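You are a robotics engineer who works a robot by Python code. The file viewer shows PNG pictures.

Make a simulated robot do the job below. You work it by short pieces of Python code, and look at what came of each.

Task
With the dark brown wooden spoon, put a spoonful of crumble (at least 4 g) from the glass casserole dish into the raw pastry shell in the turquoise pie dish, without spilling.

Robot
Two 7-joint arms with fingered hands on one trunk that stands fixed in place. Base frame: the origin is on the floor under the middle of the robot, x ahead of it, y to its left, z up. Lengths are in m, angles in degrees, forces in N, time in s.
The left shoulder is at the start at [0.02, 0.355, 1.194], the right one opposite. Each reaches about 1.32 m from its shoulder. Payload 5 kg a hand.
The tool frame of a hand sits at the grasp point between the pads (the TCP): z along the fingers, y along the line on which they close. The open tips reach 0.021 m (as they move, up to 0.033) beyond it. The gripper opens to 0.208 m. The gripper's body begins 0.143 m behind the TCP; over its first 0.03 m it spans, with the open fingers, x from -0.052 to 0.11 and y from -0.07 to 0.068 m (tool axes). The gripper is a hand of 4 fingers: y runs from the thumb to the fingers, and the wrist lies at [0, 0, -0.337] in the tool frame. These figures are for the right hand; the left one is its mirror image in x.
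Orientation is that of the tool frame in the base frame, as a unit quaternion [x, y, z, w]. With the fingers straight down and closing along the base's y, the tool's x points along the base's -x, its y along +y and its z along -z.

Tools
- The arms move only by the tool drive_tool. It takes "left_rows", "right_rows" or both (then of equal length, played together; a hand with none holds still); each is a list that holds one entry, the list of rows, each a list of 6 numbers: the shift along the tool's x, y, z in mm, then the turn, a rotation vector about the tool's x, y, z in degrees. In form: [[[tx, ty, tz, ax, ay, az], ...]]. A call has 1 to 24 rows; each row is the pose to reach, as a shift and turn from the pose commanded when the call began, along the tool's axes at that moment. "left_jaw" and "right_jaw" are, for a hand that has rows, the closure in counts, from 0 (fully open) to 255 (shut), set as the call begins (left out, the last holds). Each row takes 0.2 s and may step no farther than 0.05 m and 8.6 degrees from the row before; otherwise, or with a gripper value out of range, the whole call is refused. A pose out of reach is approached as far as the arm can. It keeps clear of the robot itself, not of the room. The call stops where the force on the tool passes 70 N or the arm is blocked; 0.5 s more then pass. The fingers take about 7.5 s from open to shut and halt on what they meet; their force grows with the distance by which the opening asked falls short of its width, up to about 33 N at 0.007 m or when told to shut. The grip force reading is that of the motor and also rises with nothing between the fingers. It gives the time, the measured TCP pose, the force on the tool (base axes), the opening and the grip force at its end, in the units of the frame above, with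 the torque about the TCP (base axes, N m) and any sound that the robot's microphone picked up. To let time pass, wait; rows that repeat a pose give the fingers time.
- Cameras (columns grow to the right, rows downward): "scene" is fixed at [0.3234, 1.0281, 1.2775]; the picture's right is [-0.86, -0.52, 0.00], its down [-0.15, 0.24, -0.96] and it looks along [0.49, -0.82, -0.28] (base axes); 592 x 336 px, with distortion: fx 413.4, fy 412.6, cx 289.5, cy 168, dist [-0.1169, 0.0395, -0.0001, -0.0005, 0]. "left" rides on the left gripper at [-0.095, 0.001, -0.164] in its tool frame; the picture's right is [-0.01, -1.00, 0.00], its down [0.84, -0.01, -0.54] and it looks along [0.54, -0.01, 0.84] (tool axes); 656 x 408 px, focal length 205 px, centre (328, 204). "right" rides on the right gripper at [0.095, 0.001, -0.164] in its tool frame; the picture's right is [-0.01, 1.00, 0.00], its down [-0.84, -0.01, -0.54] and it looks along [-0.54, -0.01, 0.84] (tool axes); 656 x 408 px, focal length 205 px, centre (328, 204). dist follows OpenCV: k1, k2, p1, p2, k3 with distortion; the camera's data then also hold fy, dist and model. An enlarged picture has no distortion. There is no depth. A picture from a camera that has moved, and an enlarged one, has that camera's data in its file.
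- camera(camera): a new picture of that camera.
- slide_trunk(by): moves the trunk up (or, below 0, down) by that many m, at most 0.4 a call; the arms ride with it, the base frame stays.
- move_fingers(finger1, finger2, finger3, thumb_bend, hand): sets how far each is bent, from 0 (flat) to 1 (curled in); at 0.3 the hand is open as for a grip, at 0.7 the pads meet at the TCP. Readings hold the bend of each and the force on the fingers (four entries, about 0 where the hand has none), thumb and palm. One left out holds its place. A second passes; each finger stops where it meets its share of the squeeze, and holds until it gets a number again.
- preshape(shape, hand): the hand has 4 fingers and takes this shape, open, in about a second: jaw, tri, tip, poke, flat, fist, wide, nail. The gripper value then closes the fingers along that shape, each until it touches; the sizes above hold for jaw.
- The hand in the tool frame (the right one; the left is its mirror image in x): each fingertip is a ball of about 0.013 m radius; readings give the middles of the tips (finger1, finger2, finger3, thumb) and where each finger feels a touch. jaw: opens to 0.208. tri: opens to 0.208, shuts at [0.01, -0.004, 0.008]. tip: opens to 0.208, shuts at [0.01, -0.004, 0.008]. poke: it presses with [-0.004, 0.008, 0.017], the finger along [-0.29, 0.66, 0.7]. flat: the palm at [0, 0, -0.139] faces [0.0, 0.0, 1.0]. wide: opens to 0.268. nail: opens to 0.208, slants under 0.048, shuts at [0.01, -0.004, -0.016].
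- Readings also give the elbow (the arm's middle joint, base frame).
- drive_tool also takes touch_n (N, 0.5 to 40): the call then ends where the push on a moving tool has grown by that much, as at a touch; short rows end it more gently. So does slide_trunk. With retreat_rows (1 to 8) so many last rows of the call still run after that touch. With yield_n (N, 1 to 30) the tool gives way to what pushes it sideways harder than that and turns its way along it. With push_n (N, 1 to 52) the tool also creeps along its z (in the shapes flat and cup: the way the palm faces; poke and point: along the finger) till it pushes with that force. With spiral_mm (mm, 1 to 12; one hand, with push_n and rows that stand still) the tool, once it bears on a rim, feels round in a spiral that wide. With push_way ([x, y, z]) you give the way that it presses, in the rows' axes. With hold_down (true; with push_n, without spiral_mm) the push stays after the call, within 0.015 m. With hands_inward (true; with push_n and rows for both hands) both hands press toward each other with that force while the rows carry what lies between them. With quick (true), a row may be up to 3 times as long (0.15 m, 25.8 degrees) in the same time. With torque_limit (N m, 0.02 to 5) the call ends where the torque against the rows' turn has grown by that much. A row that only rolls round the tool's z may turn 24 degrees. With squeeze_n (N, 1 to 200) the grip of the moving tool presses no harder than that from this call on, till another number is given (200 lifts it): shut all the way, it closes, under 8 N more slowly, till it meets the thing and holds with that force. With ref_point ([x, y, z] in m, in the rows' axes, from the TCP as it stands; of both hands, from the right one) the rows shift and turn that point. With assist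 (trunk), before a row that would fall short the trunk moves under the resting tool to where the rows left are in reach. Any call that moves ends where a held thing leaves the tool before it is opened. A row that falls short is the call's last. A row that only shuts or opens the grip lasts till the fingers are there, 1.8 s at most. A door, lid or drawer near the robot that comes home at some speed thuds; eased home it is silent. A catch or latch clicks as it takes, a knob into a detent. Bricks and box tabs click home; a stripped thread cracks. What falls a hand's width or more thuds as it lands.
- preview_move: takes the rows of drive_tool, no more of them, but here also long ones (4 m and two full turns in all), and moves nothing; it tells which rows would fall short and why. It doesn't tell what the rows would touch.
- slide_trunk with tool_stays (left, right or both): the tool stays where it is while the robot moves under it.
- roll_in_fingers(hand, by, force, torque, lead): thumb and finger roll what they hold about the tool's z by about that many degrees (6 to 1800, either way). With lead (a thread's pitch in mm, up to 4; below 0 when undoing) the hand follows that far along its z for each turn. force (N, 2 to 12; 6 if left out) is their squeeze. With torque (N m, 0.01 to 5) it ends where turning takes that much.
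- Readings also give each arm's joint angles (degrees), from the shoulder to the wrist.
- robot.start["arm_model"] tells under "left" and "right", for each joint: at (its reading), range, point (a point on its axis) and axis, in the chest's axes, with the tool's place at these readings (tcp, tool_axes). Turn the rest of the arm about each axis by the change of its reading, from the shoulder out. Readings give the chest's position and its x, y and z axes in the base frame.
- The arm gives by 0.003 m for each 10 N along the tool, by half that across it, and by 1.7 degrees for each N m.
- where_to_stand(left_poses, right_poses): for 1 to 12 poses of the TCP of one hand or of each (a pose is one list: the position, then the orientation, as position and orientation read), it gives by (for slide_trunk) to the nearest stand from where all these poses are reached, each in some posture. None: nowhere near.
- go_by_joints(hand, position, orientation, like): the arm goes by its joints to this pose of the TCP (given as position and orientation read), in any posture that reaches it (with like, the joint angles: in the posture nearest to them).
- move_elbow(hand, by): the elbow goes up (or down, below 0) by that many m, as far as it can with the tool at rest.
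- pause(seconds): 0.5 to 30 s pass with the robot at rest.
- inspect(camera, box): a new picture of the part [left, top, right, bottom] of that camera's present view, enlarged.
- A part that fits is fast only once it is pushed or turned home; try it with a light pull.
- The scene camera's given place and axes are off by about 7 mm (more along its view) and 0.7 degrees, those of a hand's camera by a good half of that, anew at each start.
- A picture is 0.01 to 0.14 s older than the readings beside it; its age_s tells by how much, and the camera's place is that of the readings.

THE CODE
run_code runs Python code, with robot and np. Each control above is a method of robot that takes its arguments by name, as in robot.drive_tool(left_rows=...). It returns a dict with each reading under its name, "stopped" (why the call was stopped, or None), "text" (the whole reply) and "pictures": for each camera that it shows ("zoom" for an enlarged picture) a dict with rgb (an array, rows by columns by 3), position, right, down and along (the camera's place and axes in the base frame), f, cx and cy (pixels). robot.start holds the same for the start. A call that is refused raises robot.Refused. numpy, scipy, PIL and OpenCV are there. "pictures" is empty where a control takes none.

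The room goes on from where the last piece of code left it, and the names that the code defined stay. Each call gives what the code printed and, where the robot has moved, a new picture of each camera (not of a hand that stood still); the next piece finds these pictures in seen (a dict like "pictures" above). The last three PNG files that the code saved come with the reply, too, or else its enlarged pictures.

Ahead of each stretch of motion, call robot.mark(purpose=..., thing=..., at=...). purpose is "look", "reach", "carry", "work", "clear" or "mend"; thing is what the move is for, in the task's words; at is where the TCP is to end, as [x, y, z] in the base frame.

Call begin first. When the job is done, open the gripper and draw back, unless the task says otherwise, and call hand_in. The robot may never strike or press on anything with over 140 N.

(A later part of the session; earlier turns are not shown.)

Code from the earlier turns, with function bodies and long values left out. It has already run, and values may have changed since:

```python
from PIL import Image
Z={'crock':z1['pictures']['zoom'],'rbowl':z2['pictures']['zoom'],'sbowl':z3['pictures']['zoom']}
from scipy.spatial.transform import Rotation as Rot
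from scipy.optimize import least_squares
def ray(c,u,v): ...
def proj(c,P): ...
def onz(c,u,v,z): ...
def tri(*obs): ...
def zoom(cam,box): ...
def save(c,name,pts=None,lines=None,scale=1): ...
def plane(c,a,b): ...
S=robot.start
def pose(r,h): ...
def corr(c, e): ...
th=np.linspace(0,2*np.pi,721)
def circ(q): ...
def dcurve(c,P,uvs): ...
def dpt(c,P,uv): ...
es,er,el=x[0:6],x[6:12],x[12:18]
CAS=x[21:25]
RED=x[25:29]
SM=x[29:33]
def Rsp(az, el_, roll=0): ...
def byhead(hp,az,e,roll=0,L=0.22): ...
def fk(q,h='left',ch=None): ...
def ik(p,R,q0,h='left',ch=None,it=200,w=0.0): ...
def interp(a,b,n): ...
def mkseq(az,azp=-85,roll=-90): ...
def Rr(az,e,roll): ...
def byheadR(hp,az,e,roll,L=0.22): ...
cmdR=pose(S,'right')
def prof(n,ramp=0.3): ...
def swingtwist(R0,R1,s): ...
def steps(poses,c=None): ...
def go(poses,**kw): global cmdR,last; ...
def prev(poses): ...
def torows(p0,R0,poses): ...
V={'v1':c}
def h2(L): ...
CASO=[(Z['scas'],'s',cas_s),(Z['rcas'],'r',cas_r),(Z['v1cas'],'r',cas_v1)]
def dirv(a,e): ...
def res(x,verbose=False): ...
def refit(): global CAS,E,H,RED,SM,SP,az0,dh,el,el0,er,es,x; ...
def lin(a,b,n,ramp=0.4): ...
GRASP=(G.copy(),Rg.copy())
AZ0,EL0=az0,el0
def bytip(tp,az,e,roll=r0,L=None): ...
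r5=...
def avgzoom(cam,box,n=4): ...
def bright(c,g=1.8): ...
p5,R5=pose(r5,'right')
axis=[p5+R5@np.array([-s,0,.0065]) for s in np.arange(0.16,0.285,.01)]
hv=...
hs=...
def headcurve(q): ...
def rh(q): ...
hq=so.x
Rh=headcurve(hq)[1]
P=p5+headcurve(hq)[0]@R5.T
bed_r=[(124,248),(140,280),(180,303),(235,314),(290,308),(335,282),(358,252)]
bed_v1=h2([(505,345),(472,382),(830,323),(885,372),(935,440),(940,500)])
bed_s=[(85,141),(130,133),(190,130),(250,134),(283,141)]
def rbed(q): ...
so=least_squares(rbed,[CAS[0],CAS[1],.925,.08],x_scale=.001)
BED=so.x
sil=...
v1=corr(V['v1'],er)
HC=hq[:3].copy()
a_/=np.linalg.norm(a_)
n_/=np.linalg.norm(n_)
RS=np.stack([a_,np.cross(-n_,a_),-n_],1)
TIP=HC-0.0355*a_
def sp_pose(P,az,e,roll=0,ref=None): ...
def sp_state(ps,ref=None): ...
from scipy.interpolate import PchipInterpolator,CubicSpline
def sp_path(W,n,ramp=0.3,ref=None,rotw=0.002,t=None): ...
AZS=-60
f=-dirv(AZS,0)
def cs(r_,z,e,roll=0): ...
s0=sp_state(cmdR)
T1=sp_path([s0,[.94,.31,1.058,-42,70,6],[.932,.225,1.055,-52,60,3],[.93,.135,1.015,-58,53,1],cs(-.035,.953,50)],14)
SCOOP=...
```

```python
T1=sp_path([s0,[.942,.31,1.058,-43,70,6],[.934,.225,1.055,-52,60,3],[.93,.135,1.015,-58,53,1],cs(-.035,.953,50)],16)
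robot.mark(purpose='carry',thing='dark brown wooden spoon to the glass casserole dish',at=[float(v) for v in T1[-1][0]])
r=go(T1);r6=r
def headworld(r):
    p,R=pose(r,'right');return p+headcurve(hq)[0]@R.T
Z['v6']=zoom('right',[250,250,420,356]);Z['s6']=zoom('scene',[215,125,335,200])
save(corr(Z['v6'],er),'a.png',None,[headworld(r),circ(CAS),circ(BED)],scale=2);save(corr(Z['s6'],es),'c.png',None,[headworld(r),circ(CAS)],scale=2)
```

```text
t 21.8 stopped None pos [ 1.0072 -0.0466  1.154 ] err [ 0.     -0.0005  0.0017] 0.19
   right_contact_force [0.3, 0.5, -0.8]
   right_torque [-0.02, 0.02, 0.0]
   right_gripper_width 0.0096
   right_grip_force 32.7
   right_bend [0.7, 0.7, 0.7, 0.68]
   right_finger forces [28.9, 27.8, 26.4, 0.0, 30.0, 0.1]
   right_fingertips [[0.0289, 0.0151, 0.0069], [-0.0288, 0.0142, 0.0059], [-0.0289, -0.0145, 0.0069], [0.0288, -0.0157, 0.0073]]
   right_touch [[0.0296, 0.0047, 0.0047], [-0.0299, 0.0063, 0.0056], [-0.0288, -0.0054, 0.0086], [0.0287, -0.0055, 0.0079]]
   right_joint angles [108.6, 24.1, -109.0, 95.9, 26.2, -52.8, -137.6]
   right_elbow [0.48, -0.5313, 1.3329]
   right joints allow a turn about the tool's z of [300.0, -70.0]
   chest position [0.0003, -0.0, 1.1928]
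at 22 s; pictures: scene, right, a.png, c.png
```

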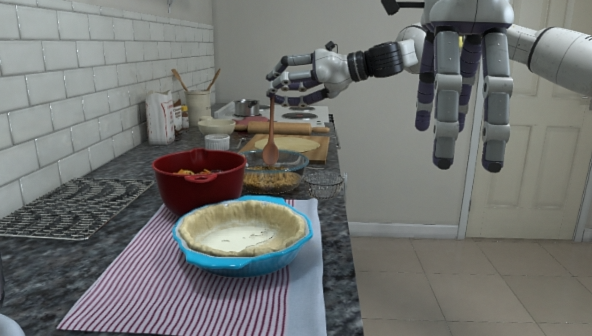

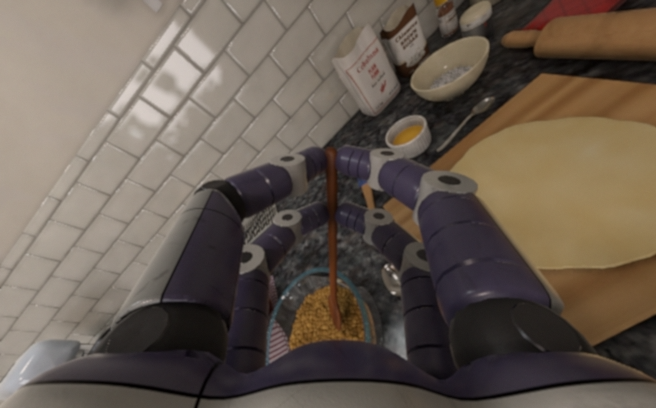

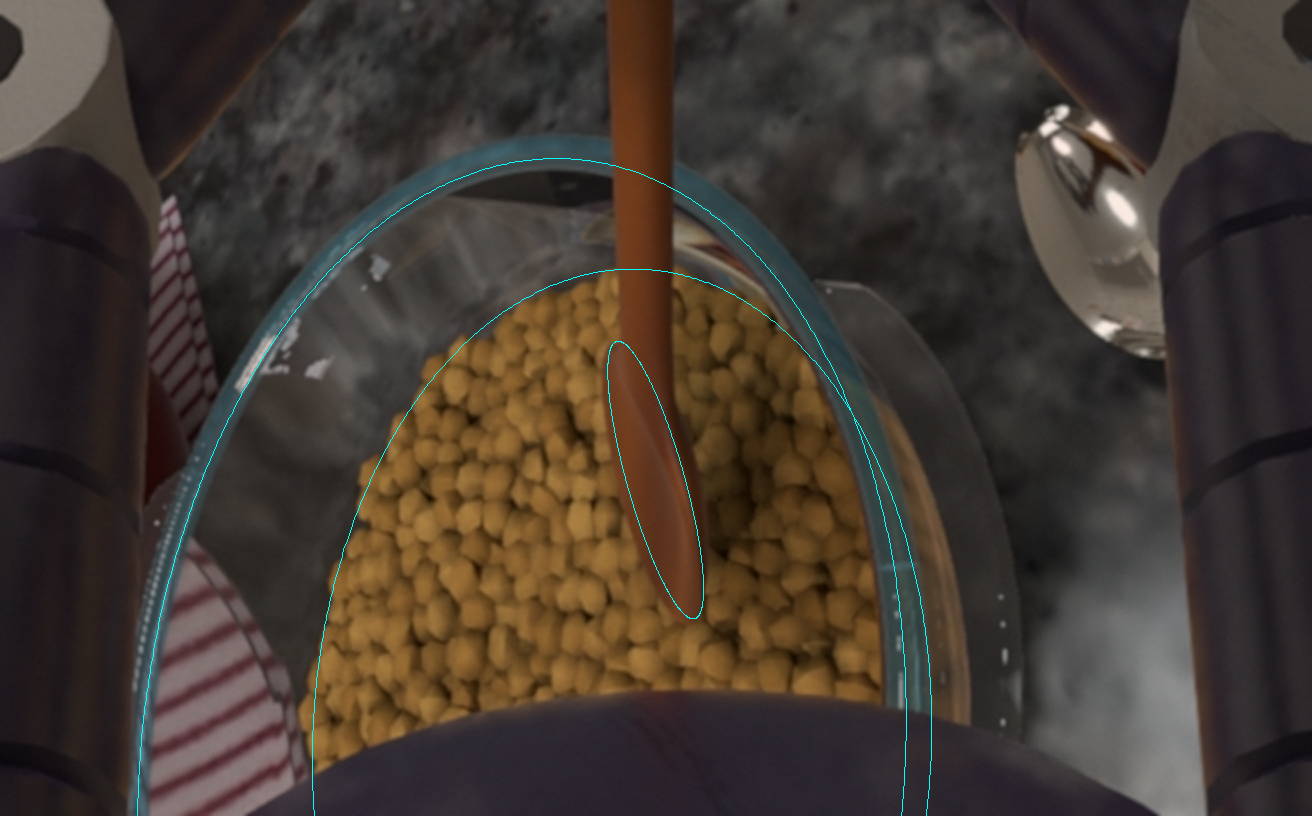

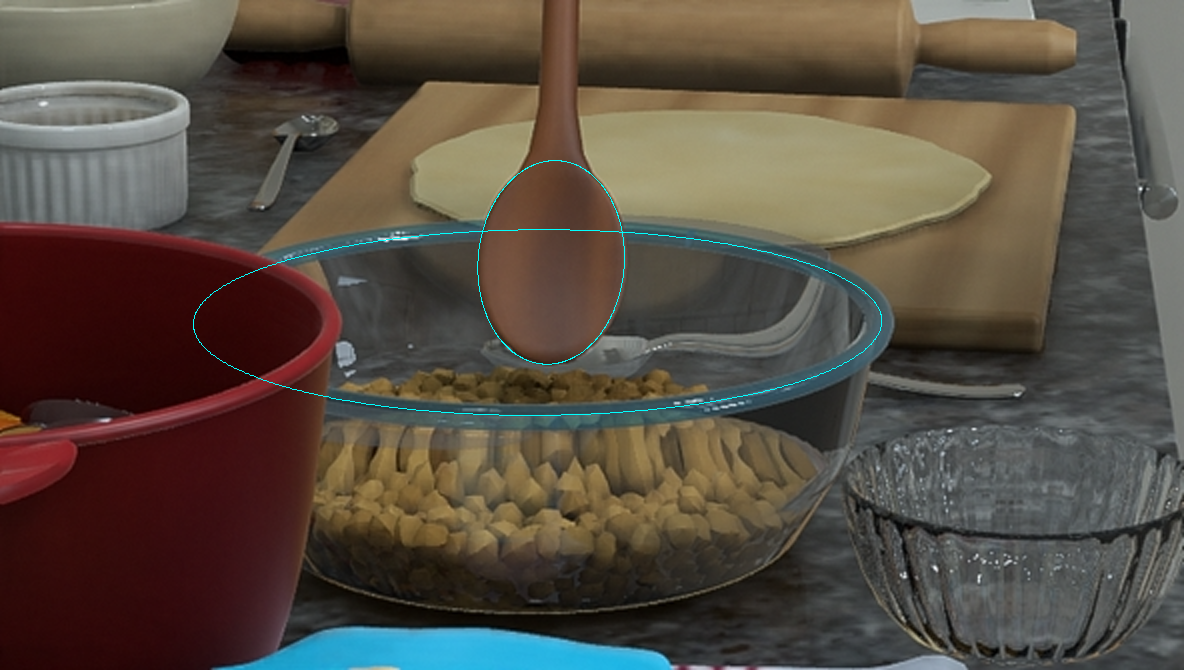

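```python
CASO.append((Z['v6'],'r',h2([(137,680),(170,520),(255,365),(350,245),(450,175),(560,152),(700,197),(780,280),(850,410),(895,560),(905,690)])))
so=least_squares(lambda q:np.array(sum([dcurve(corr(c,{'s':es,'r':er}[k]),circ(q),uv) for c,k,uv in CASO],[]))*1000,CAS,x_scale=.001);print(CAS,so.x);CAS=so.x
st=sp_state(cmdR)
SCOOP=sp_path([st,cs(-.014,.921,45),cs(.022,.9175,34.5),cs(.057,.9205,26.5),cs(.072,.936,20),cs(.077,.957,12.7),cs(.068,.991,3)],24,ramp=.15)
rim=np.r_[CAS[:2],CAS[2]+.002]-0.1*f
print(min(float((sp_state(ps)[:3]-rim)@(ps[1]@n_)) for ps in SCOOP),steps(SCOOP))
robot.mark(purpose='work',thing='crumble in the glass casserole dish',at=[float(v) for v in SCOOP[-1][0]])
r=go(SCOOP,touch_n=8);r7=r
print(sp_state(pose(r,'right')))
Z['v7']=zoom('right',[270,270,400,351]);Z['s7']=zoom('scene',[215,125,335,200])
save(corr(Z['v7'],er),'a.png',None,[headworld(r)],scale=2);save(corr(Z['s7'],es),'c.png',None,[circ(CAS)],scale=2)
```

```text
[0.9129 0.1291 0.9809 0.1032] [0.913  0.1295 0.9811 0.1036]
0.013381991783921162 (np.float64(0.013071231444108248), np.float64(2.933262573961724))
t 29.1 stopped None pos [ 1.0031 -0.0391  1.0071] err [ 0.0005 -0.0014  0.0001] 0.3
   right_contact_force [-0.5, -0.5, -0.1]
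   right_torque [-0.04, 0.01, -0.02]
   right_gripper_width 0.0092
   right_grip_force 32.7
   right_bend [0.7, 0.7, 0.7, 0.68]
   right_finger forces [29.3, 27.2, 25.4, 0.0, 30.3, 0.1]
   right_fingertips [[0.0294, 0.0155, 0.007], [-0.0291, 0.0146, 0.0071], [-0.0289, -0.0145, 0.0069], [0.0286, -0.0142, 0.0071]]
   right_touch [[0.0292, 0.0066, 0.006], [-0.0301, 0.0052, 0.006], [-0.0288, -0.0042, 0.0076], [0.0294, -0.0052, 0.0075]]
   right_joint angles [91.3, 30.8, -97.7, 92.1, 32.5, -34.1, -115.5]
   right_elbow [0.4772, -0.5859, 1.197]
   right joints allow a turn about the tool's z of [290.0, -130.0]
   chest position [0.0003, -0.0001, 1.1928]
[  0.8802   0.1873   0.9906 -60.1865   3.1068   0.1983]
at 29 s; pictures: scene, right, a.png, c.png
```

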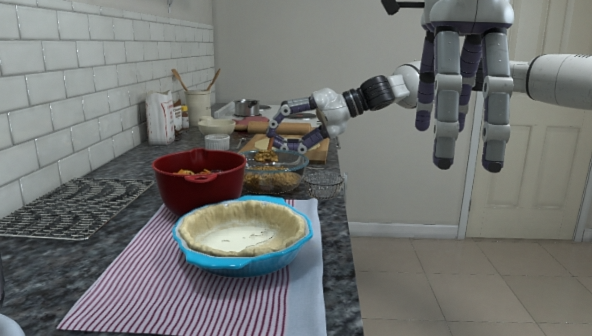

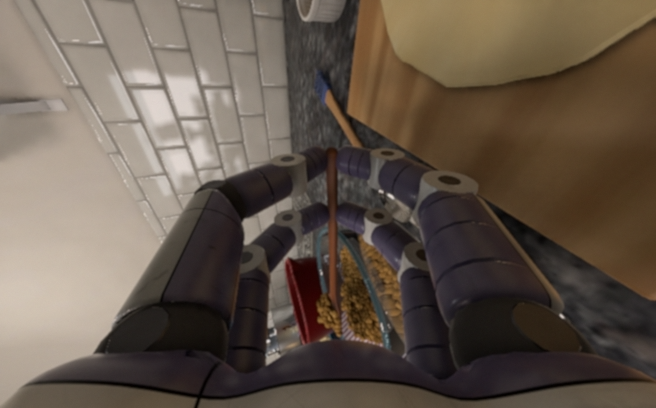

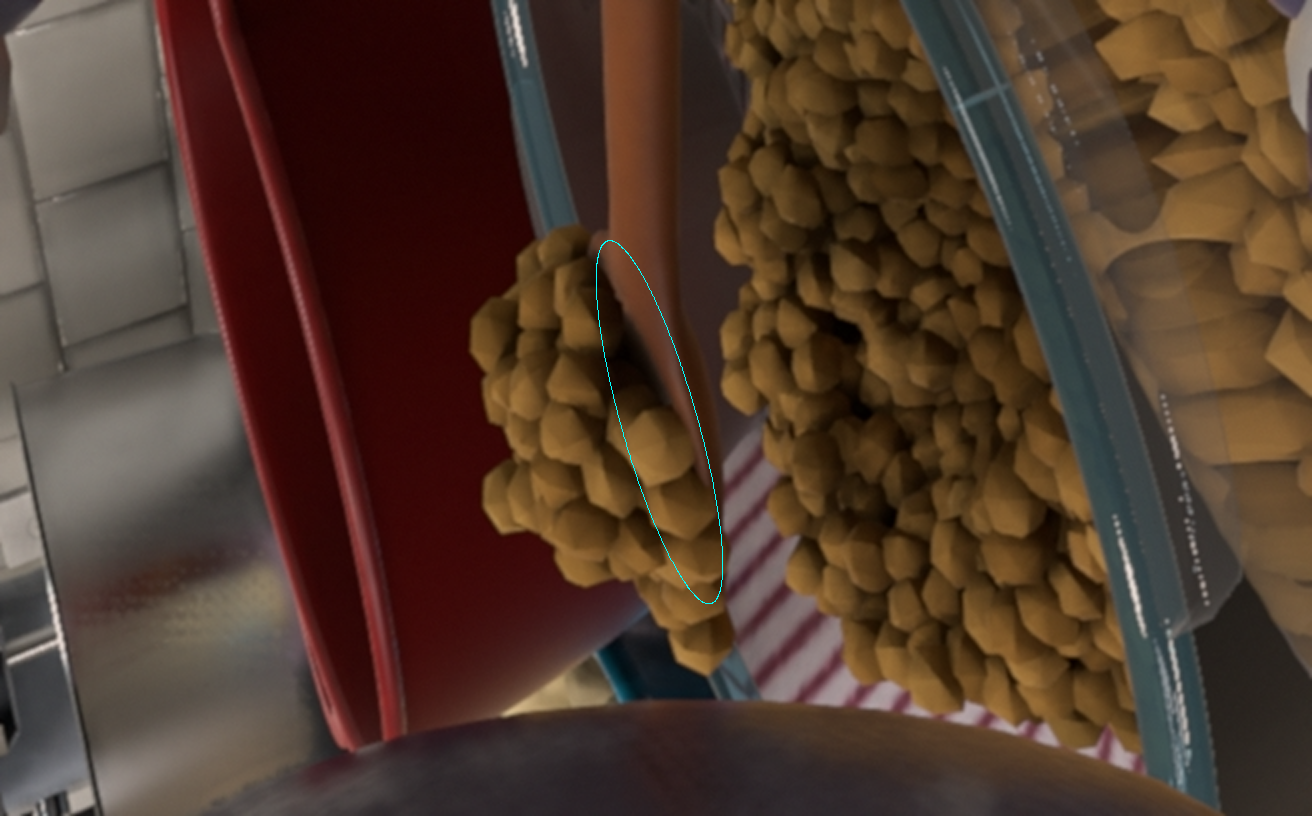

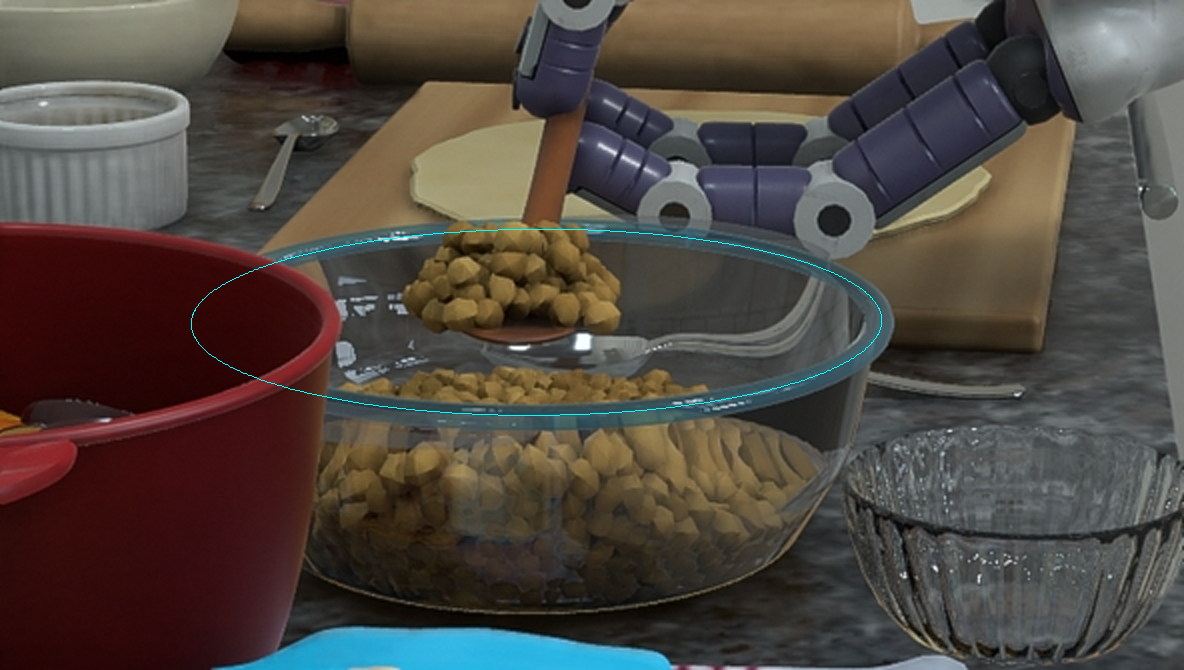

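```python
A=avgzoom('right',[295,285,375,345],2);B=avgzoom('scene',[238,140,298,174],2)
r=robot.pause(seconds=1.5);print(r['time'])
A2=avgzoom('right',[295,285,375,345],2);B2=avgzoom('scene',[238,140,298,174],2)
Image.fromarray(np.hstack([A['rgb'],A2['rgb']])).save('a.png')
Image.fromarray(np.hstack([B['rgb'],B2['rgb']])).save('b.png')
Image.fromarray(np.clip(np.abs(A['rgb'].astype(int)-A2['rgb'])*5,0,255).astype(np.uint8)).save('c.png')
# pie dish fit: outer edge of the turquoise rim away from its tabs, and pastry crest
pie_s=[(88,160),(110,115),(160,88),(260,64),(330,58),(420,72),(480,105),(507,150),(470,195),(380,225),(280,241),(170,228),(115,205)]
pie_v1=h2([(65,578),(130,605),(168,665),(180,740),(172,800),(15,600)])
pie_r=[(528,195),(545,160),(590,125),(540,222),(580,243)]
so=least_squares(lambda q:np.r_[dcurve(corr(Z['spie'],es),circ(q),pie_s),dcurve(corr(Z['v1cas'],er),circ(q),pie_v1),dcurve(corr(Z['r2'],er),circ(q),pie_r)]*1000,[.73,.48,.97,.095],x_scale=.001);PIE=so.x;print(PIE,so.fun.round(1))
```

```text
30.8
[0.7412 0.4724 0.9667 0.1062] [  2.2   3.2   1.8   1.4   3.3   1.6  -3.2  -0.8   0.   -2.3   1.8   2.8   3.9 -11.7  -3.3   8.1   7.7   0.1   0.5  -1.3  -6.   -5.2  -0.1   5. ]
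at 31 s; pictures: scene, a.png, b.png, c.png
```

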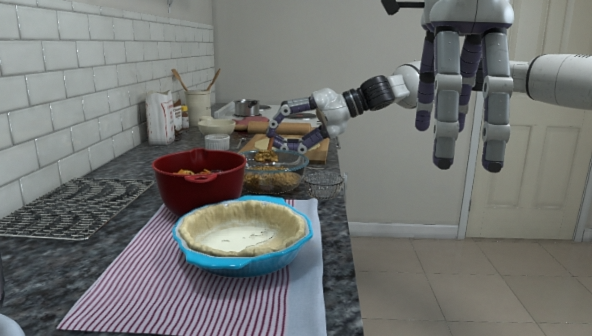

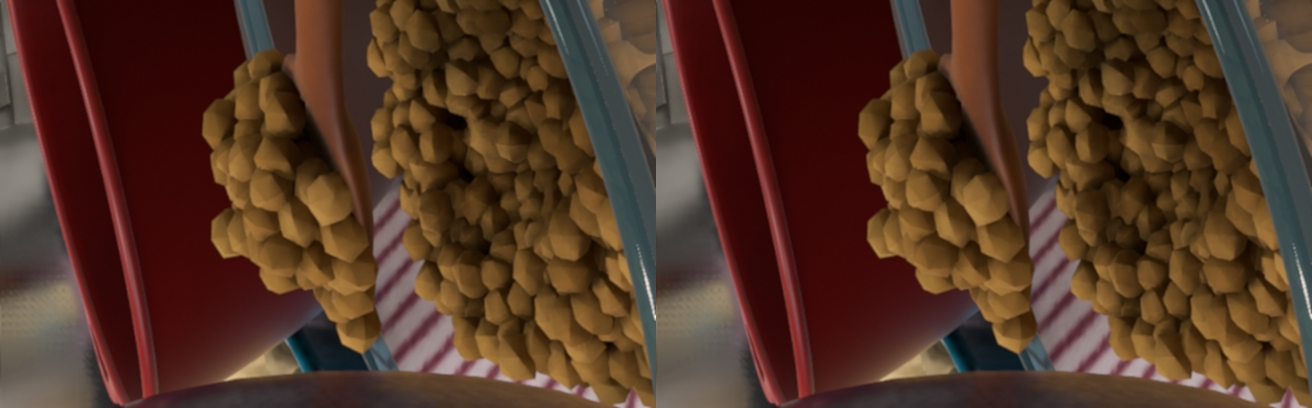

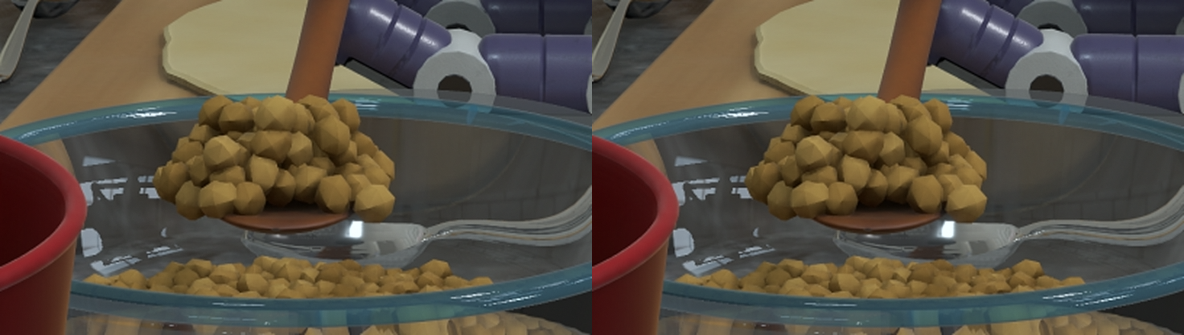

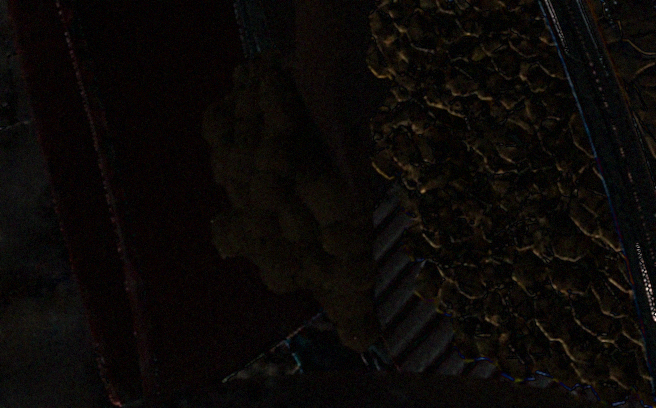

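```python
SPH=[]
for sx in (-1,1):
    for sy in (-1,1):
        ch=np.array([[.015,.007],[.04,-.02],[.062,-.063],[.048,-.13]])
        for a,b in zip(ch[:-1],ch[1:]):
            for s in np.linspace(0,1,4): y,z=a+(b-a)*s;SPH.append([sx*.029,sy*y,z,.016])
SPH+=[[0,0,-.175,.078],[0,0,-.23,.055],[0,0,-.28,.055],[0,0,-.337,.06],[.095,0,-.164,.025]]
SPH=np.array(SPH)
SPN=np.array([np.r_[HC+a_*s,.007] for s in np.arange(0,.26,.01)]+[np.r_[p-.003*n_,.004] for p in headcurve(hq)[0][::45]])
pl,Rl=pose(S,'left')
LH=np.array([np.r_[pl+Rl@[sx*.029,sy*y,z],.017] for sx in(-1,1) for sy in(-1,1) for y,z in [(.117,.008),(.115,-.03),(.1,-.07),(.07,-.11)]]+[np.r_[pl+Rl@[0,0,z],.078] for z in(-.175,-.25,-.337)]+[np.r_[pl+Rl@[-.095,0,-.164],.025]])
CYL={'red':(RED[0],RED[1],1.032,.106),'redtab':(*(RED[:2]+.105*dirv(134,0)[:2]),1.032,.03),'cas':(CAS[0],CAS[1],.985,.108),'castab1':(*(CAS[:2]+.085*dirv(-78,0)[:2]),.983,.045),'castab2':(*(CAS[:2]+.085*dirv(102,0)[:2]),.983,.045),'sm':(SM[0],SM[1],.96,.053)}
def clear(poses,skip=()):
    out={}
    for i,(p,R) in enumerate(poses):
        for nm,Sx in(('hand',SPH),('spoon',SPN)):
            if nm in skip: continue
            W=p+Sx[:,:3]@R.T;rr=Sx[:,3];D={}
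            for k,(cx,cy,zt,r_) in CYL.items():
                dr=np.linalg.norm(W[:,:2]-[cx,cy],axis=1)-r_;dz=W[:,2]-zt
                D[k]=(np.hypot(np.maximum(dr,0),np.maximum(dz,0))-rr).min()
            dr=np.linalg.norm(W[:,:2]-PIE[:2],axis=1);D['pierim']=(np.hypot(np.maximum(np.abs(dr-.117)-.025,0),np.maximum(W[:,2]-.972,0))-rr).min()
            D['left']=(np.linalg.norm(W[:,None]-LH[None,:,:3],axis=2)-rr[:,None]-LH[None,:,3]).min()
            D['z']=(W[:,2]-rr).min()
            for k,v in D.items():
                if v<out.get((nm,k),(9,0))[0]:out[(nm,k)]=(round(float(v),3),i)
    print(out)
st=sp_state(cmdR,HC);print(st)
PC=np.array([PIE[0]+.005,PIE[1]-.005])
CARRY=sp_path([st,[.887,.172,1.027,-61,3,0],[.852,.235,1.04,-64,3,0],[.79,.37,1.035,-69,3,0],[*PC,1.0,-72,4,0]],24,ramp=.42,ref=HC)
DUMP=sp_path([[*PC,1.0,-72,4,0],[*PC,.968,-72,20,-15],[*PC,.963,-70,38,-36],[PC[0],PC[1]-.003,.977,-64,62,-68]],20,ramp=.25,ref=HC)
clear(CARRY);clear(DUMP);prev(CARRY);prev(CARRY[3::4]+DUMP[1::2]);print(steps(DUMP,CARRY[-1]))
q=np.array(r7['right_joint angles'])
for i,(p,R) in enumerate(CARRY+DUMP):
    q,e,elb=ik(p,R,q,'right',it=30)
    if i%3==1:print(i,q.round(0),p.round(3),(p-.337*R[:,2]).round(2),elb.round(2))
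```

```text
[  0.8967   0.1577   0.9929 -60.       3.      -0.    ]
{('hand', 'red'): (0.029, 23), ('hand', 'redtab'): (0.117, 23), ('hand', 'cas'): (0.007, 17), ('hand', 'castab1'): (0.018, 2), ('hand', 'castab2'): (0.019, 19), ('hand', 'sm'): (0.016, 21), ('hand', 'pierim'): (0.048, 23), ('hand', 'left'): (0.053, 23), ('hand', 'z'): (0.959, 0), ('spoon', 'red'): (0.003, 11), ('spoon', 'redtab'): (0.043, 15), ('spoon', 'cas'): (0.0, 0), ('spoon', 'castab1'): (0.009, 0), ('spoon', 'castab2'): (0.002, 0), ('spoon', 'sm'): (0.074, 0), ('spoon', 'pierim'): (0.027, 22), ('spoon', 'left'): (0.292, 15), ('spoon', 'z'): (0.985, 0)}
{('hand', 'red'): (0.029, 0), ('hand', 'redtab'): (0.095, 12), ('hand', 'cas'): (0.017, 0), ('hand', 'castab1'): (0.152, 0), ('hand', 'castab2'): (0.022, 0), ('hand', 'sm'): (0.017, 1), ('hand', 'pierim'): (0.048, 2), ('hand', 'left'): (0.043, 4), ('hand', 'z'): (0.964, 4), ('spoon', 'red'): (0.04, 0), ('spoon', 'redtab'): (0.065, 0), ('spoon', 'cas'): (0.036, 0), ('spoon', 'castab1'): (0.165, 0), ('spoon', 'castab2'): (0.039, 0), ('spoon', 'sm'): (0.085, 0), ('spoon', 'pierim'): (0.017, 4), ('spoon', 'left'): (0.288, 19), ('spoon', 'z'): (0.931, 12)}
(np.float64(0.027376860154086118), np.float64(0.9554430309338829)) every row is in reach
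right fingertips at the last pose, as now bent (base frame): [[0.819, 0.226, 1.004], [0.801, 0.28, 1.001], [0.811, 0.285, 1.028], [0.83, 0.231, 1.031]]
(np.float64(0.10509807741973327), np.float64(13.77625632285527)) every row is in reach
right fingertips at the last pose, as now bent (base frame): [[0.812, 0.355, 1.195], [0.799, 0.378, 1.144], [0.773, 0.385, 1.154], [0.786, 0.362, 1.205]]
(np.float64(0.015301138206224002), np.float64(6.937685496156938))
1 [  91.   31.  -98.   93.   32.  -34. -115.] [ 1.001 -0.037  1.013] [ 0.73 -0.19  1.15] [ 0.48 -0.58  1.2 ]
4 [  93.   30.  -97.   94.   34.  -37. -115.] [ 0.992 -0.027  1.039] [ 0.72 -0.18  1.17] [ 0.48 -0.58  1.22]
7 [  93.   28.  -95.   98.   31.  -45. -110.] [0.961 0.009 1.052] [ 0.69 -0.13  1.18] [ 0.49 -0.56  1.22]
10 [  93.   22.  -94.  101.   27.  -56. -104.] [0.917 0.073 1.054] [ 0.63 -0.05  1.19] [ 0.51 -0.51  1.21]
13 [ 92.  14. -94. 101.  25. -66. -99.] [0.875 0.143 1.05 ] [0.59 0.03 1.18] [ 0.52 -0.44  1.21]
16 [ 92.   6. -94.  99.  24. -73. -96.] [0.84  0.2   1.041] [0.55 0.1  1.17] [ 0.53 -0.37  1.21]
19 [ 91.   1. -95.  97.  23. -76. -94.] [0.819 0.237 1.026] [0.52 0.14 1.16] [ 0.53 -0.33  1.2 ]
22 [ 90.  -1. -95.  96.  22. -78. -93.] [0.81  0.253 1.019] [0.51 0.16 1.15] [ 0.53 -0.31  1.19]
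25 [ 91.  -1. -96.  96.  21. -78. -93.] [0.809 0.255 1.019] [0.51 0.16 1.14] [ 0.53 -0.31  1.19]
28 [  92.   -3. -101.   96.   14.  -81.  -94.] [0.807 0.26  1.03 ] [0.49 0.17 1.11] [ 0.53 -0.29  1.21]
31 [  96.   -5. -109.   97.    2.  -81.  -96.] [0.803 0.276 1.063] [0.48 0.17 1.07] [ 0.52 -0.28  1.23]
34 [ 100.   -4. -117.   96.  -13.  -75.  -96.] [0.8   0.301 1.101] [0.51 0.14 1.04] [ 0.52 -0.28  1.26]
37 [ 103.   -3. -123.   93.  -30.  -65.  -91.] [0.796 0.33  1.135] [0.57 0.1  1.04] [ 0.52 -0.29  1.29]
40 [ 106.   -3. -127.   86.  -51.  -55.  -80.] [0.792 0.356 1.162] [0.64 0.07 1.06] [ 0.51 -0.3   1.31]
43 [ 107.   -3. -128.   83.  -59.  -53.  -73.] [0.79  0.365 1.171] [0.67 0.07 1.07] [ 0.51 -0.3   1.32]
at 31 s; pictures: scene
```

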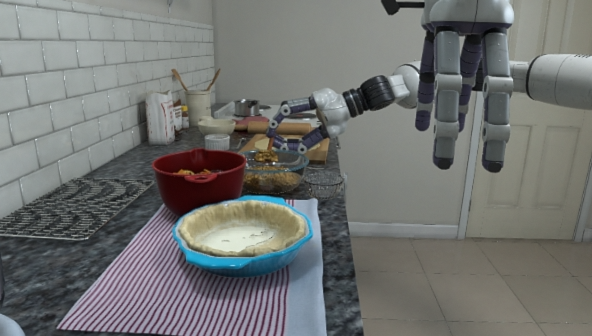

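```python
from math import comb
def bez(W,s):
    W=np.array(W,float);n=len(W)-1
    return np.array([sum(comb(n,i)*t**i*(1-t)**(n-i)*W[i] for i in range(n+1)) for t in s])
def bezpath(W,sp,ref):
    u=np.linspace(0,1,400);B=bez(W,u);L=np.r_[0,np.cumsum(np.linalg.norm(np.diff(B*[1,1,1,.002,.002,.002],axis=0),axis=1))]
    return [sp_pose(w[:3],*w[3:],ref=ref) for w in bez(W,np.interp(sp,L/L[-1],u))]
def cosprof(n):
    t=np.arange(1,n+1)/n;return 10*t**3-15*t**4+6*t**5
END=[*PC,1.015,-71,4,0]
sp_=0.5*cosprof(24)+0.5*prof(24,.5)
CARRY=bezpath([st,[.893,.163,1.06,-61,3,0],[.82,.22,1.06,-66,3,0],[.778,.37,1.065,-70,3,0],END],sp_,HC)
Pp=np.array([sp_state(ps,HC)[:3] for ps in [cmdR,cmdR]+CARRY+[CARRY[-1]]]);print(Pp[::3]);print(np.linalg.norm(np.diff(Pp,2,axis=0),axis=1)/.04)
clear(CARRY);prev(CARRY)
```

```text
[[0.8967 0.1577 0.9929]
 [0.8965 0.158  0.9964]
 [0.8898 0.1648 1.0195]
 [0.8611 0.1999 1.0457]
 [0.822  0.2664 1.0546]
 [0.787  0.3471 1.0493]
 [0.764  0.4125 1.0359]
 [0.7511 0.4523 1.0221]
 [0.7464 0.4667 1.0153]]
[0.0198 0.0508 0.0645 0.0762 0.0922 0.1156 0.129  0.1218 0.106  0.0908 0.078  0.0671 0.0457 0.0581 0.0625 0.0684 0.0742 0.0787 0.0813 0.0816 0.0791
 0.0736 0.0643 0.0508 0.0198]
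{('hand', 'red'): (0.027, 22), ('hand', 'redtab'): (0.115, 23), ('hand', 'cas'): (0.02, 17), ('hand', 'castab1'): (0.019, 2), ('hand', 'castab2'): (0.029, 21), ('hand', 'sm'): (0.03, 23), ('hand', 'pierim'): (0.054, 23), ('hand', 'left'): (0.059, 23), ('hand', 'z'): (0.958, 0), ('spoon', 'red'): (0.023, 12), ('spoon', 'redtab'): (0.051, 16), ('spoon', 'cas'): (-0.0, 0), ('spoon', 'castab1'): (0.008, 0), ('spoon', 'castab2'): (0.002, 0), ('spoon', 'sm'): (0.074, 0), ('spoon', 'pierim'): (0.042, 23), ('spoon', 'left'): (0.279, 14), ('spoon', 'z'): (0.985, 0)}
(np.float64(0.03044437632691675), np.float64(1.0162168081221405)) every row is in reach
right fingertips at the last pose, as now bent (base frame): [[0.823, 0.227, 1.019], [0.804, 0.281, 1.016], [0.814, 0.287, 1.043], [0.834, 0.232, 1.046]]
at 31 s; pictures: scene
```

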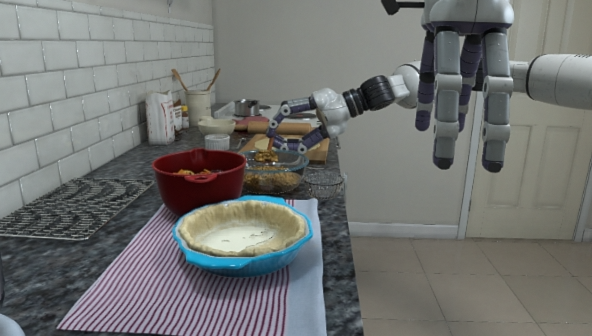

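```python
Z['ref']=avgzoom('scene',[140,135,360,285],2)
robot.mark(purpose='carry',thing='spoonful of crumble to the pastry shell',at=[float(v) for v in CARRY[-1][0]])
r=go(CARRY);r8=r
A3=avgzoom('right',[295,285,375,345],2)
Z['s8']=avgzoom('scene',[140,135,360,285],2)
Image.fromarray(np.hstack([A2['rgb'],A3['rgb']])).save('a.png')
hw=headworld(r);hw2=hw.copy();hw2[:,2]=.92
save(corr(Z['s8'],es),'c.png',None,[circ(PIE),hw2],scale=2)
```

```text
t 35.9 stopped None pos [0.8134 0.2551 1.0333] err [ 0.0006 -0.0005  0.0002] 0.13
   right_contact_force [0.0, 0.0, -1.0]
   right_torque [-0.07, -0.04, 0.01]
   right_gripper_width 0.0092
   right_grip_force 33.1
   right_bend [0.7, 0.7, 0.7, 0.68]
   right_finger forces [28.7, 27.5, 25.6, 0.0, 29.9, 0.1]
   right_fingertips [[0.0294, 0.0155, 0.007], [-0.0291, 0.0146, 0.0071], [-0.0289, -0.0145, 0.0069], [0.0286, -0.0142, 0.0071]]
   right_touch [[0.0287, 0.0056, 0.0061], [-0.0301, 0.0054, 0.0061], [-0.0298, -0.0046, 0.0085], [0.0298, -0.005, 0.0079]]
   right_joint angles [91.6, -0.5, -95.1, 95.4, 23.7, -76.2, -93.7]
   right_elbow [0.5302, -0.3133, 1.2099]
   right joints allow a turn about the tool's z of [170.0, -110.0]
   chest position [0.0004, 0.0004, 1.1979]
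at 36 s; pictures: scene, right, a.png, c.png
```

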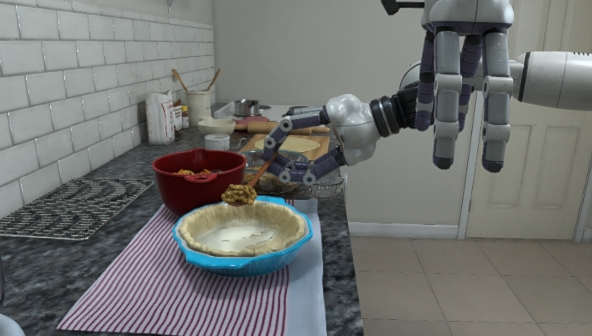

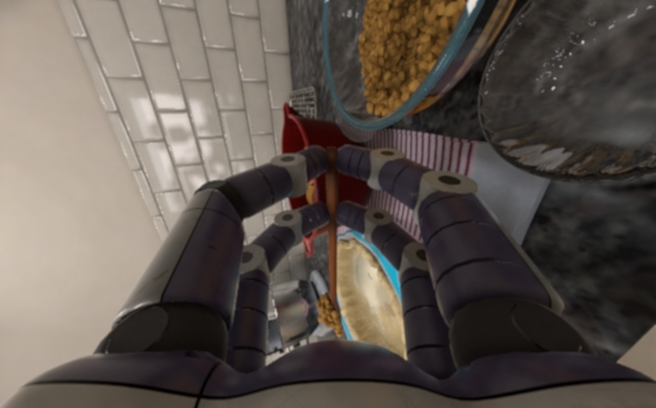

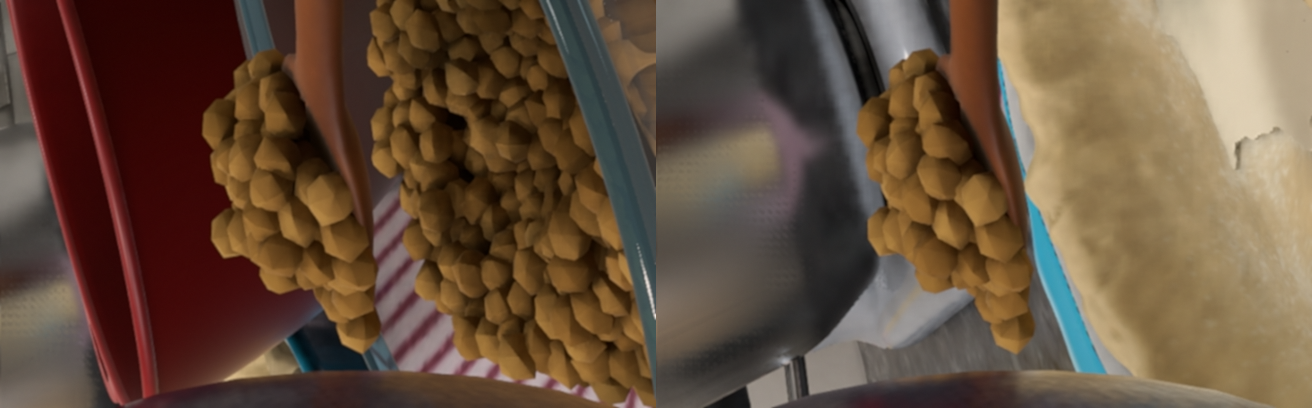

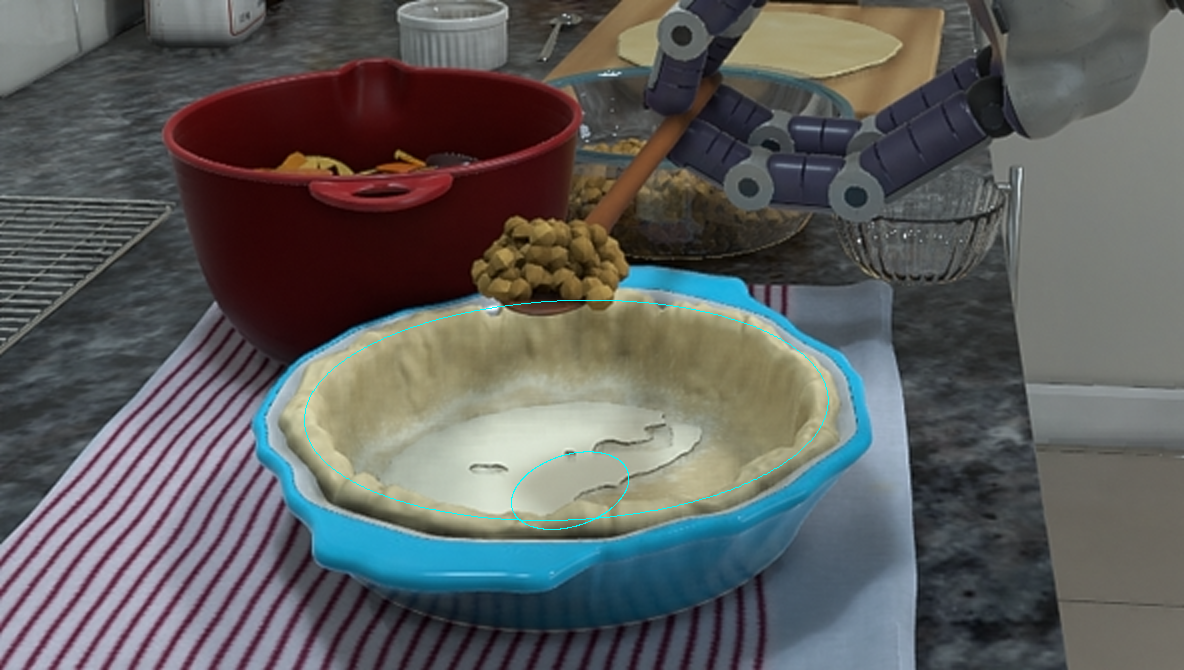

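```python
DUMP=sp_path([END,[*PC,.975,-72,19,-13],[*PC,.966,-70,38,-36],[PC[0],PC[1]-.003,.982,-64,62,-68]],20,ramp=.25,ref=HC)
clear(DUMP);print(steps(DUMP))
robot.mark(purpose='work',thing='crumble into the raw pastry shell',at=[float(v) for v in DUMP[-1][0]])
r=go(DUMP);r9=r
Z['v9']=zoom('right',[250,250,420,356]);Z['s9']=avgzoom('scene',[140,135,360,285],2)
save(Z['v9'],'a.png',scale=2);save(Z['s9'],'c.png',scale=2)
```

```text
{('hand', 'red'): (0.027, 0), ('hand', 'redtab'): (0.097, 12), ('hand', 'cas'): (0.026, 1), ('hand', 'castab1'): (0.153, 0), ('hand', 'castab2'): (0.029, 0), ('hand', 'sm'): (0.028, 3), ('hand', 'pierim'): (0.052, 4), ('hand', 'left'): (0.038, 5), ('hand', 'z'): (0.974, 4), ('spoon', 'red'): (0.038, 0), ('spoon', 'redtab'): (0.065, 0), ('spoon', 'cas'): (0.047, 0), ('spoon', 'castab1'): (0.167, 0), ('spoon', 'castab2'): (0.049, 0), ('spoon', 'sm'): (0.098, 1), ('spoon', 'pierim'): (0.023, 5), ('spoon', 'left'): (0.286, 19), ('spoon', 'z'): (0.934, 11)}
(np.float64(0.015526712360924379), np.float64(7.293274785359637))
t 40.3 stopped None pos [0.79   0.3634 1.1779] err [ 0.0003 -0.0014  0.0015] 0.29
   right_contact_force [0.6, 0.0, -0.8]
   right_torque [0.0, -0.01, 0.02]
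   right_gripper_width 0.0093
   right_grip_force 33.0
   right_bend [0.7, 0.7, 0.7, 0.68]
   right_finger forces [28.9, 28.5, 27.2, 0.1, 29.9, 0.0]
   right_fingertips [[0.0294, 0.0155, 0.007], [-0.0291, 0.0146, 0.0071], [-0.0289, -0.0145, 0.0069], [0.0286, -0.0142, 0.0071]]
   right_touch [[0.0303, 0.0062, 0.0062], [-0.0294, 0.006, 0.0061], [-0.0289, -0.0041, 0.0083], [0.029, -0.0052, 0.0079]]
   right_joint angles [105.8, -1.7, -125.8, 83.0, -60.4, -50.4, -74.2]
   right_elbow [0.5163, -0.3116, 1.311]
   right joints allow a turn about the tool's z of [360.0, -90.0]
   chest position [0.0006, 0.0006, 1.1948]
at 40 s; pictures: scene, right, a.png, c.png
```

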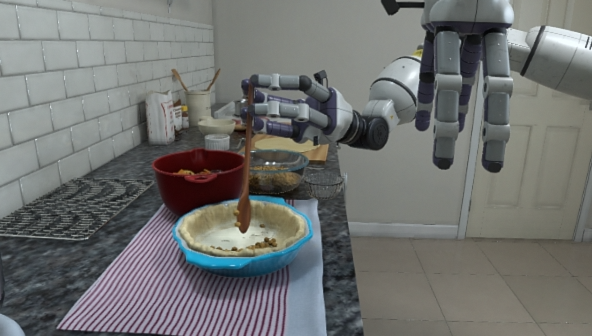

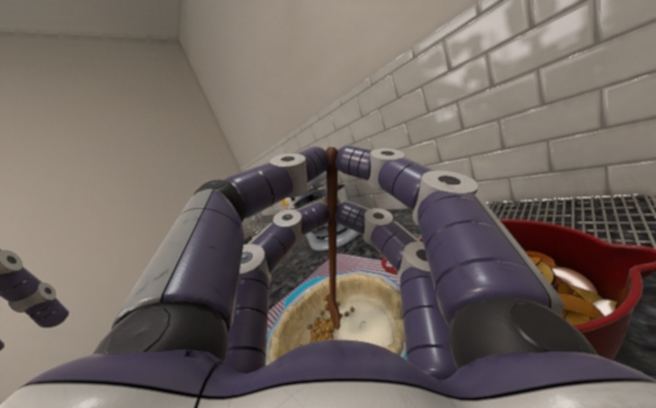

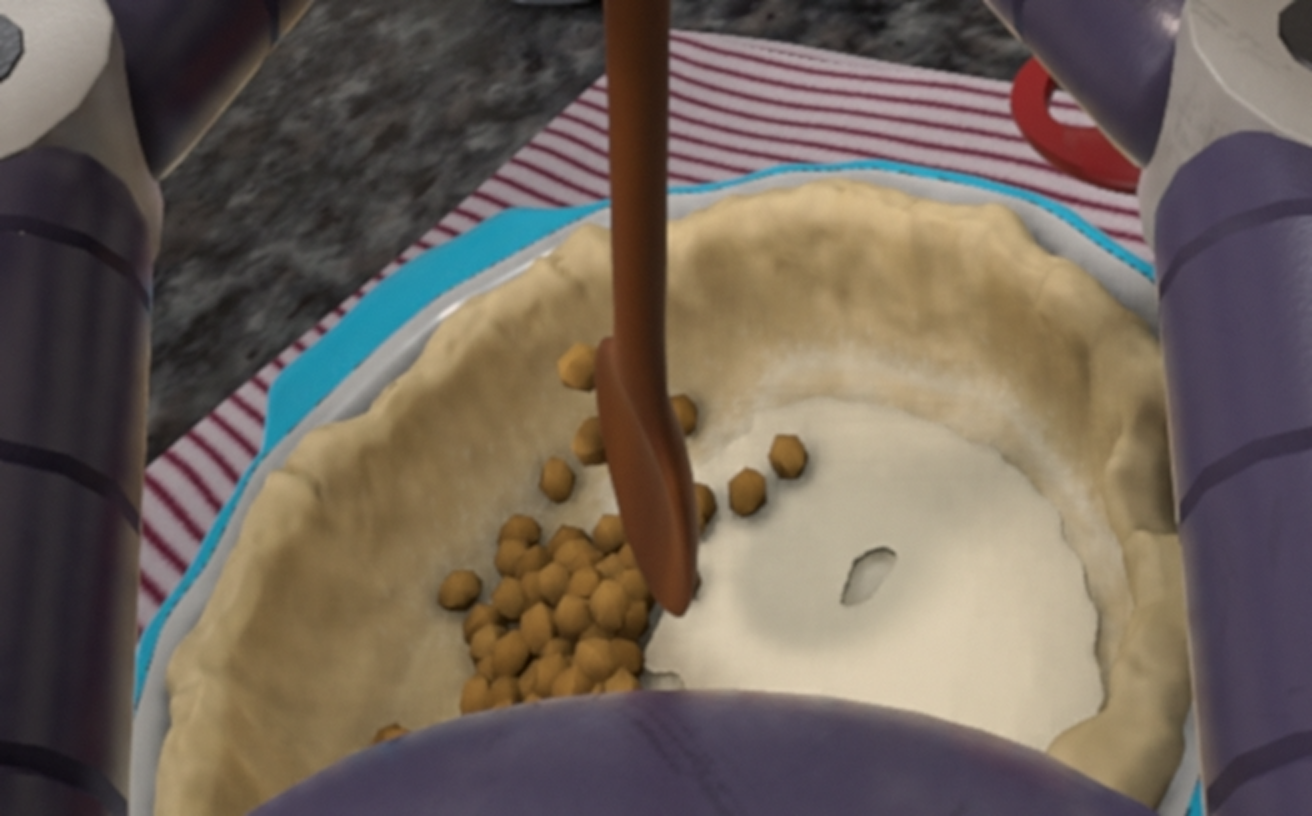

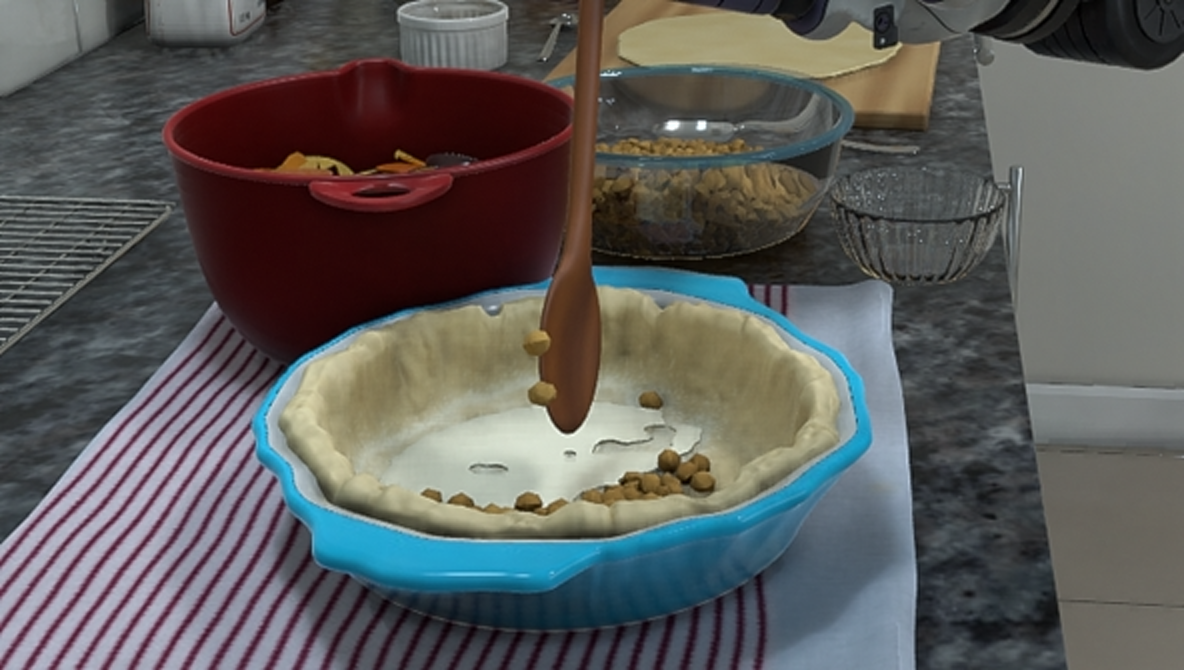

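```python
p,R=cmdR;aw=R@a_;nw_=R@n_;hcw=p+R@HC
nh=nw_.copy();nh[2]=0;nh/=np.linalg.norm(nh)
lat=np.cross([0,0,1],nh);lat*=np.sign(lat@aw)
a2=np.array([0,0,1.])+np.tan(np.radians(10))*nh+np.tan(np.radians(3))*lat;a2/=np.linalg.norm(a2)
ax=np.cross(aw,a2);ang=np.arcsin(np.linalg.norm(ax));ax/=np.linalg.norm(ax);print(np.degrees(ang),nh)
TIP2=[]
for s in prof(7,.35):
    Rn=Rot.from_rotvec(ax*ang*s).as_matrix()@R;TIP2.append((hcw+[0,0,.004*s]-Rn@HC,Rn))
clear(TIP2);t=robot.preview_move(right_rows=[torows(*cmdR,TIP2)])['text'];print(t,steps(TIP2))
if 'every row' in t:
    robot.mark(purpose='work',thing='last crumbs into the raw pastry shell',at=[float(v) for v in TIP2[-1][0]])
    r=go(TIP2);r10=r
    Z['v10']=zoom('right',[250,250,420,356]);Z['s10']=avgzoom('scene',[140,135,360,285],2)
    save(Z['v10'],'a.png',scale=2);save(Z['s10'],'c.png',scale=2)
```

```text
30.252427450292817 [-0.9938 -0.1109  0.    ]
{('hand', 'red'): (0.072, 0), ('hand', 'redtab'): (0.111, 0), ('hand', 'cas'): (0.094, 0), ('hand', 'castab1'): (0.18, 0), ('hand', 'castab2'): (0.113, 0), ('hand', 'sm'): (0.066, 0), ('hand', 'pierim'): (0.115, 0), ('hand', 'left'): (0.064, 6), ('hand', 'z'): (1.016, 0), ('spoon', 'red'): (0.082, 0), ('spoon', 'redtab'): (0.073, 0), ('spoon', 'cas'): (0.229, 0), ('spoon', 'castab1'): (0.36, 0), ('spoon', 'castab2'): (0.214, 0), ('spoon', 'sm'): (0.255, 0), ('spoon', 'pierim'): (0.055, 0), ('spoon', 'left'): (0.184, 6), ('spoon', 'z'): (0.945, 1)}
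every row is in reach
right fingertips at the last pose, as now bent (base frame): [[0.719, 0.441, 1.236], [0.728, 0.444, 1.179], [0.701, 0.455, 1.176], [0.692, 0.452, 1.233]] (np.float64(0.025640300215866624), np.float64(6.530259669886994))
t 42.4 stopped None pos [0.7071 0.4423 1.2058] err [ 0.0003 -0.0004  0.0017] 0.2
   right_contact_force [-0.4, 0.4, -0.1]
   right_torque [-0.01, 0.0, 0.03]
   right_gripper_width 0.0094
   right_grip_force 32.9
   right_bend [0.7, 0.7, 0.7, 0.68]
   right_finger forces [29.1, 28.3, 27.5, 0.1, 29.6, 0.0]
   right_fingertips [[0.0294, 0.0155, 0.007], [-0.0291, 0.0146, 0.0071], [-0.0289, -0.0145, 0.0069], [0.0286, -0.0142, 0.0071]]
   right_touch [[0.03, 0.006, 0.0052], [-0.0291, 0.0064, 0.0058], [-0.0291, -0.0051, 0.008], [0.0296, -0.0046, 0.0079]]
   right_joint angles [118.0, -7.3, -124.3, 90.1, -41.4, -40.4, -109.4]
   right_elbow [0.473, -0.261, 1.4073]
   right joints allow a turn about the tool's z of [320.0, -20.0]
   chest position [-0.002, 0.0007, 1.1937]
at 42 s; pictures: scene, right, a.png, c.png
```

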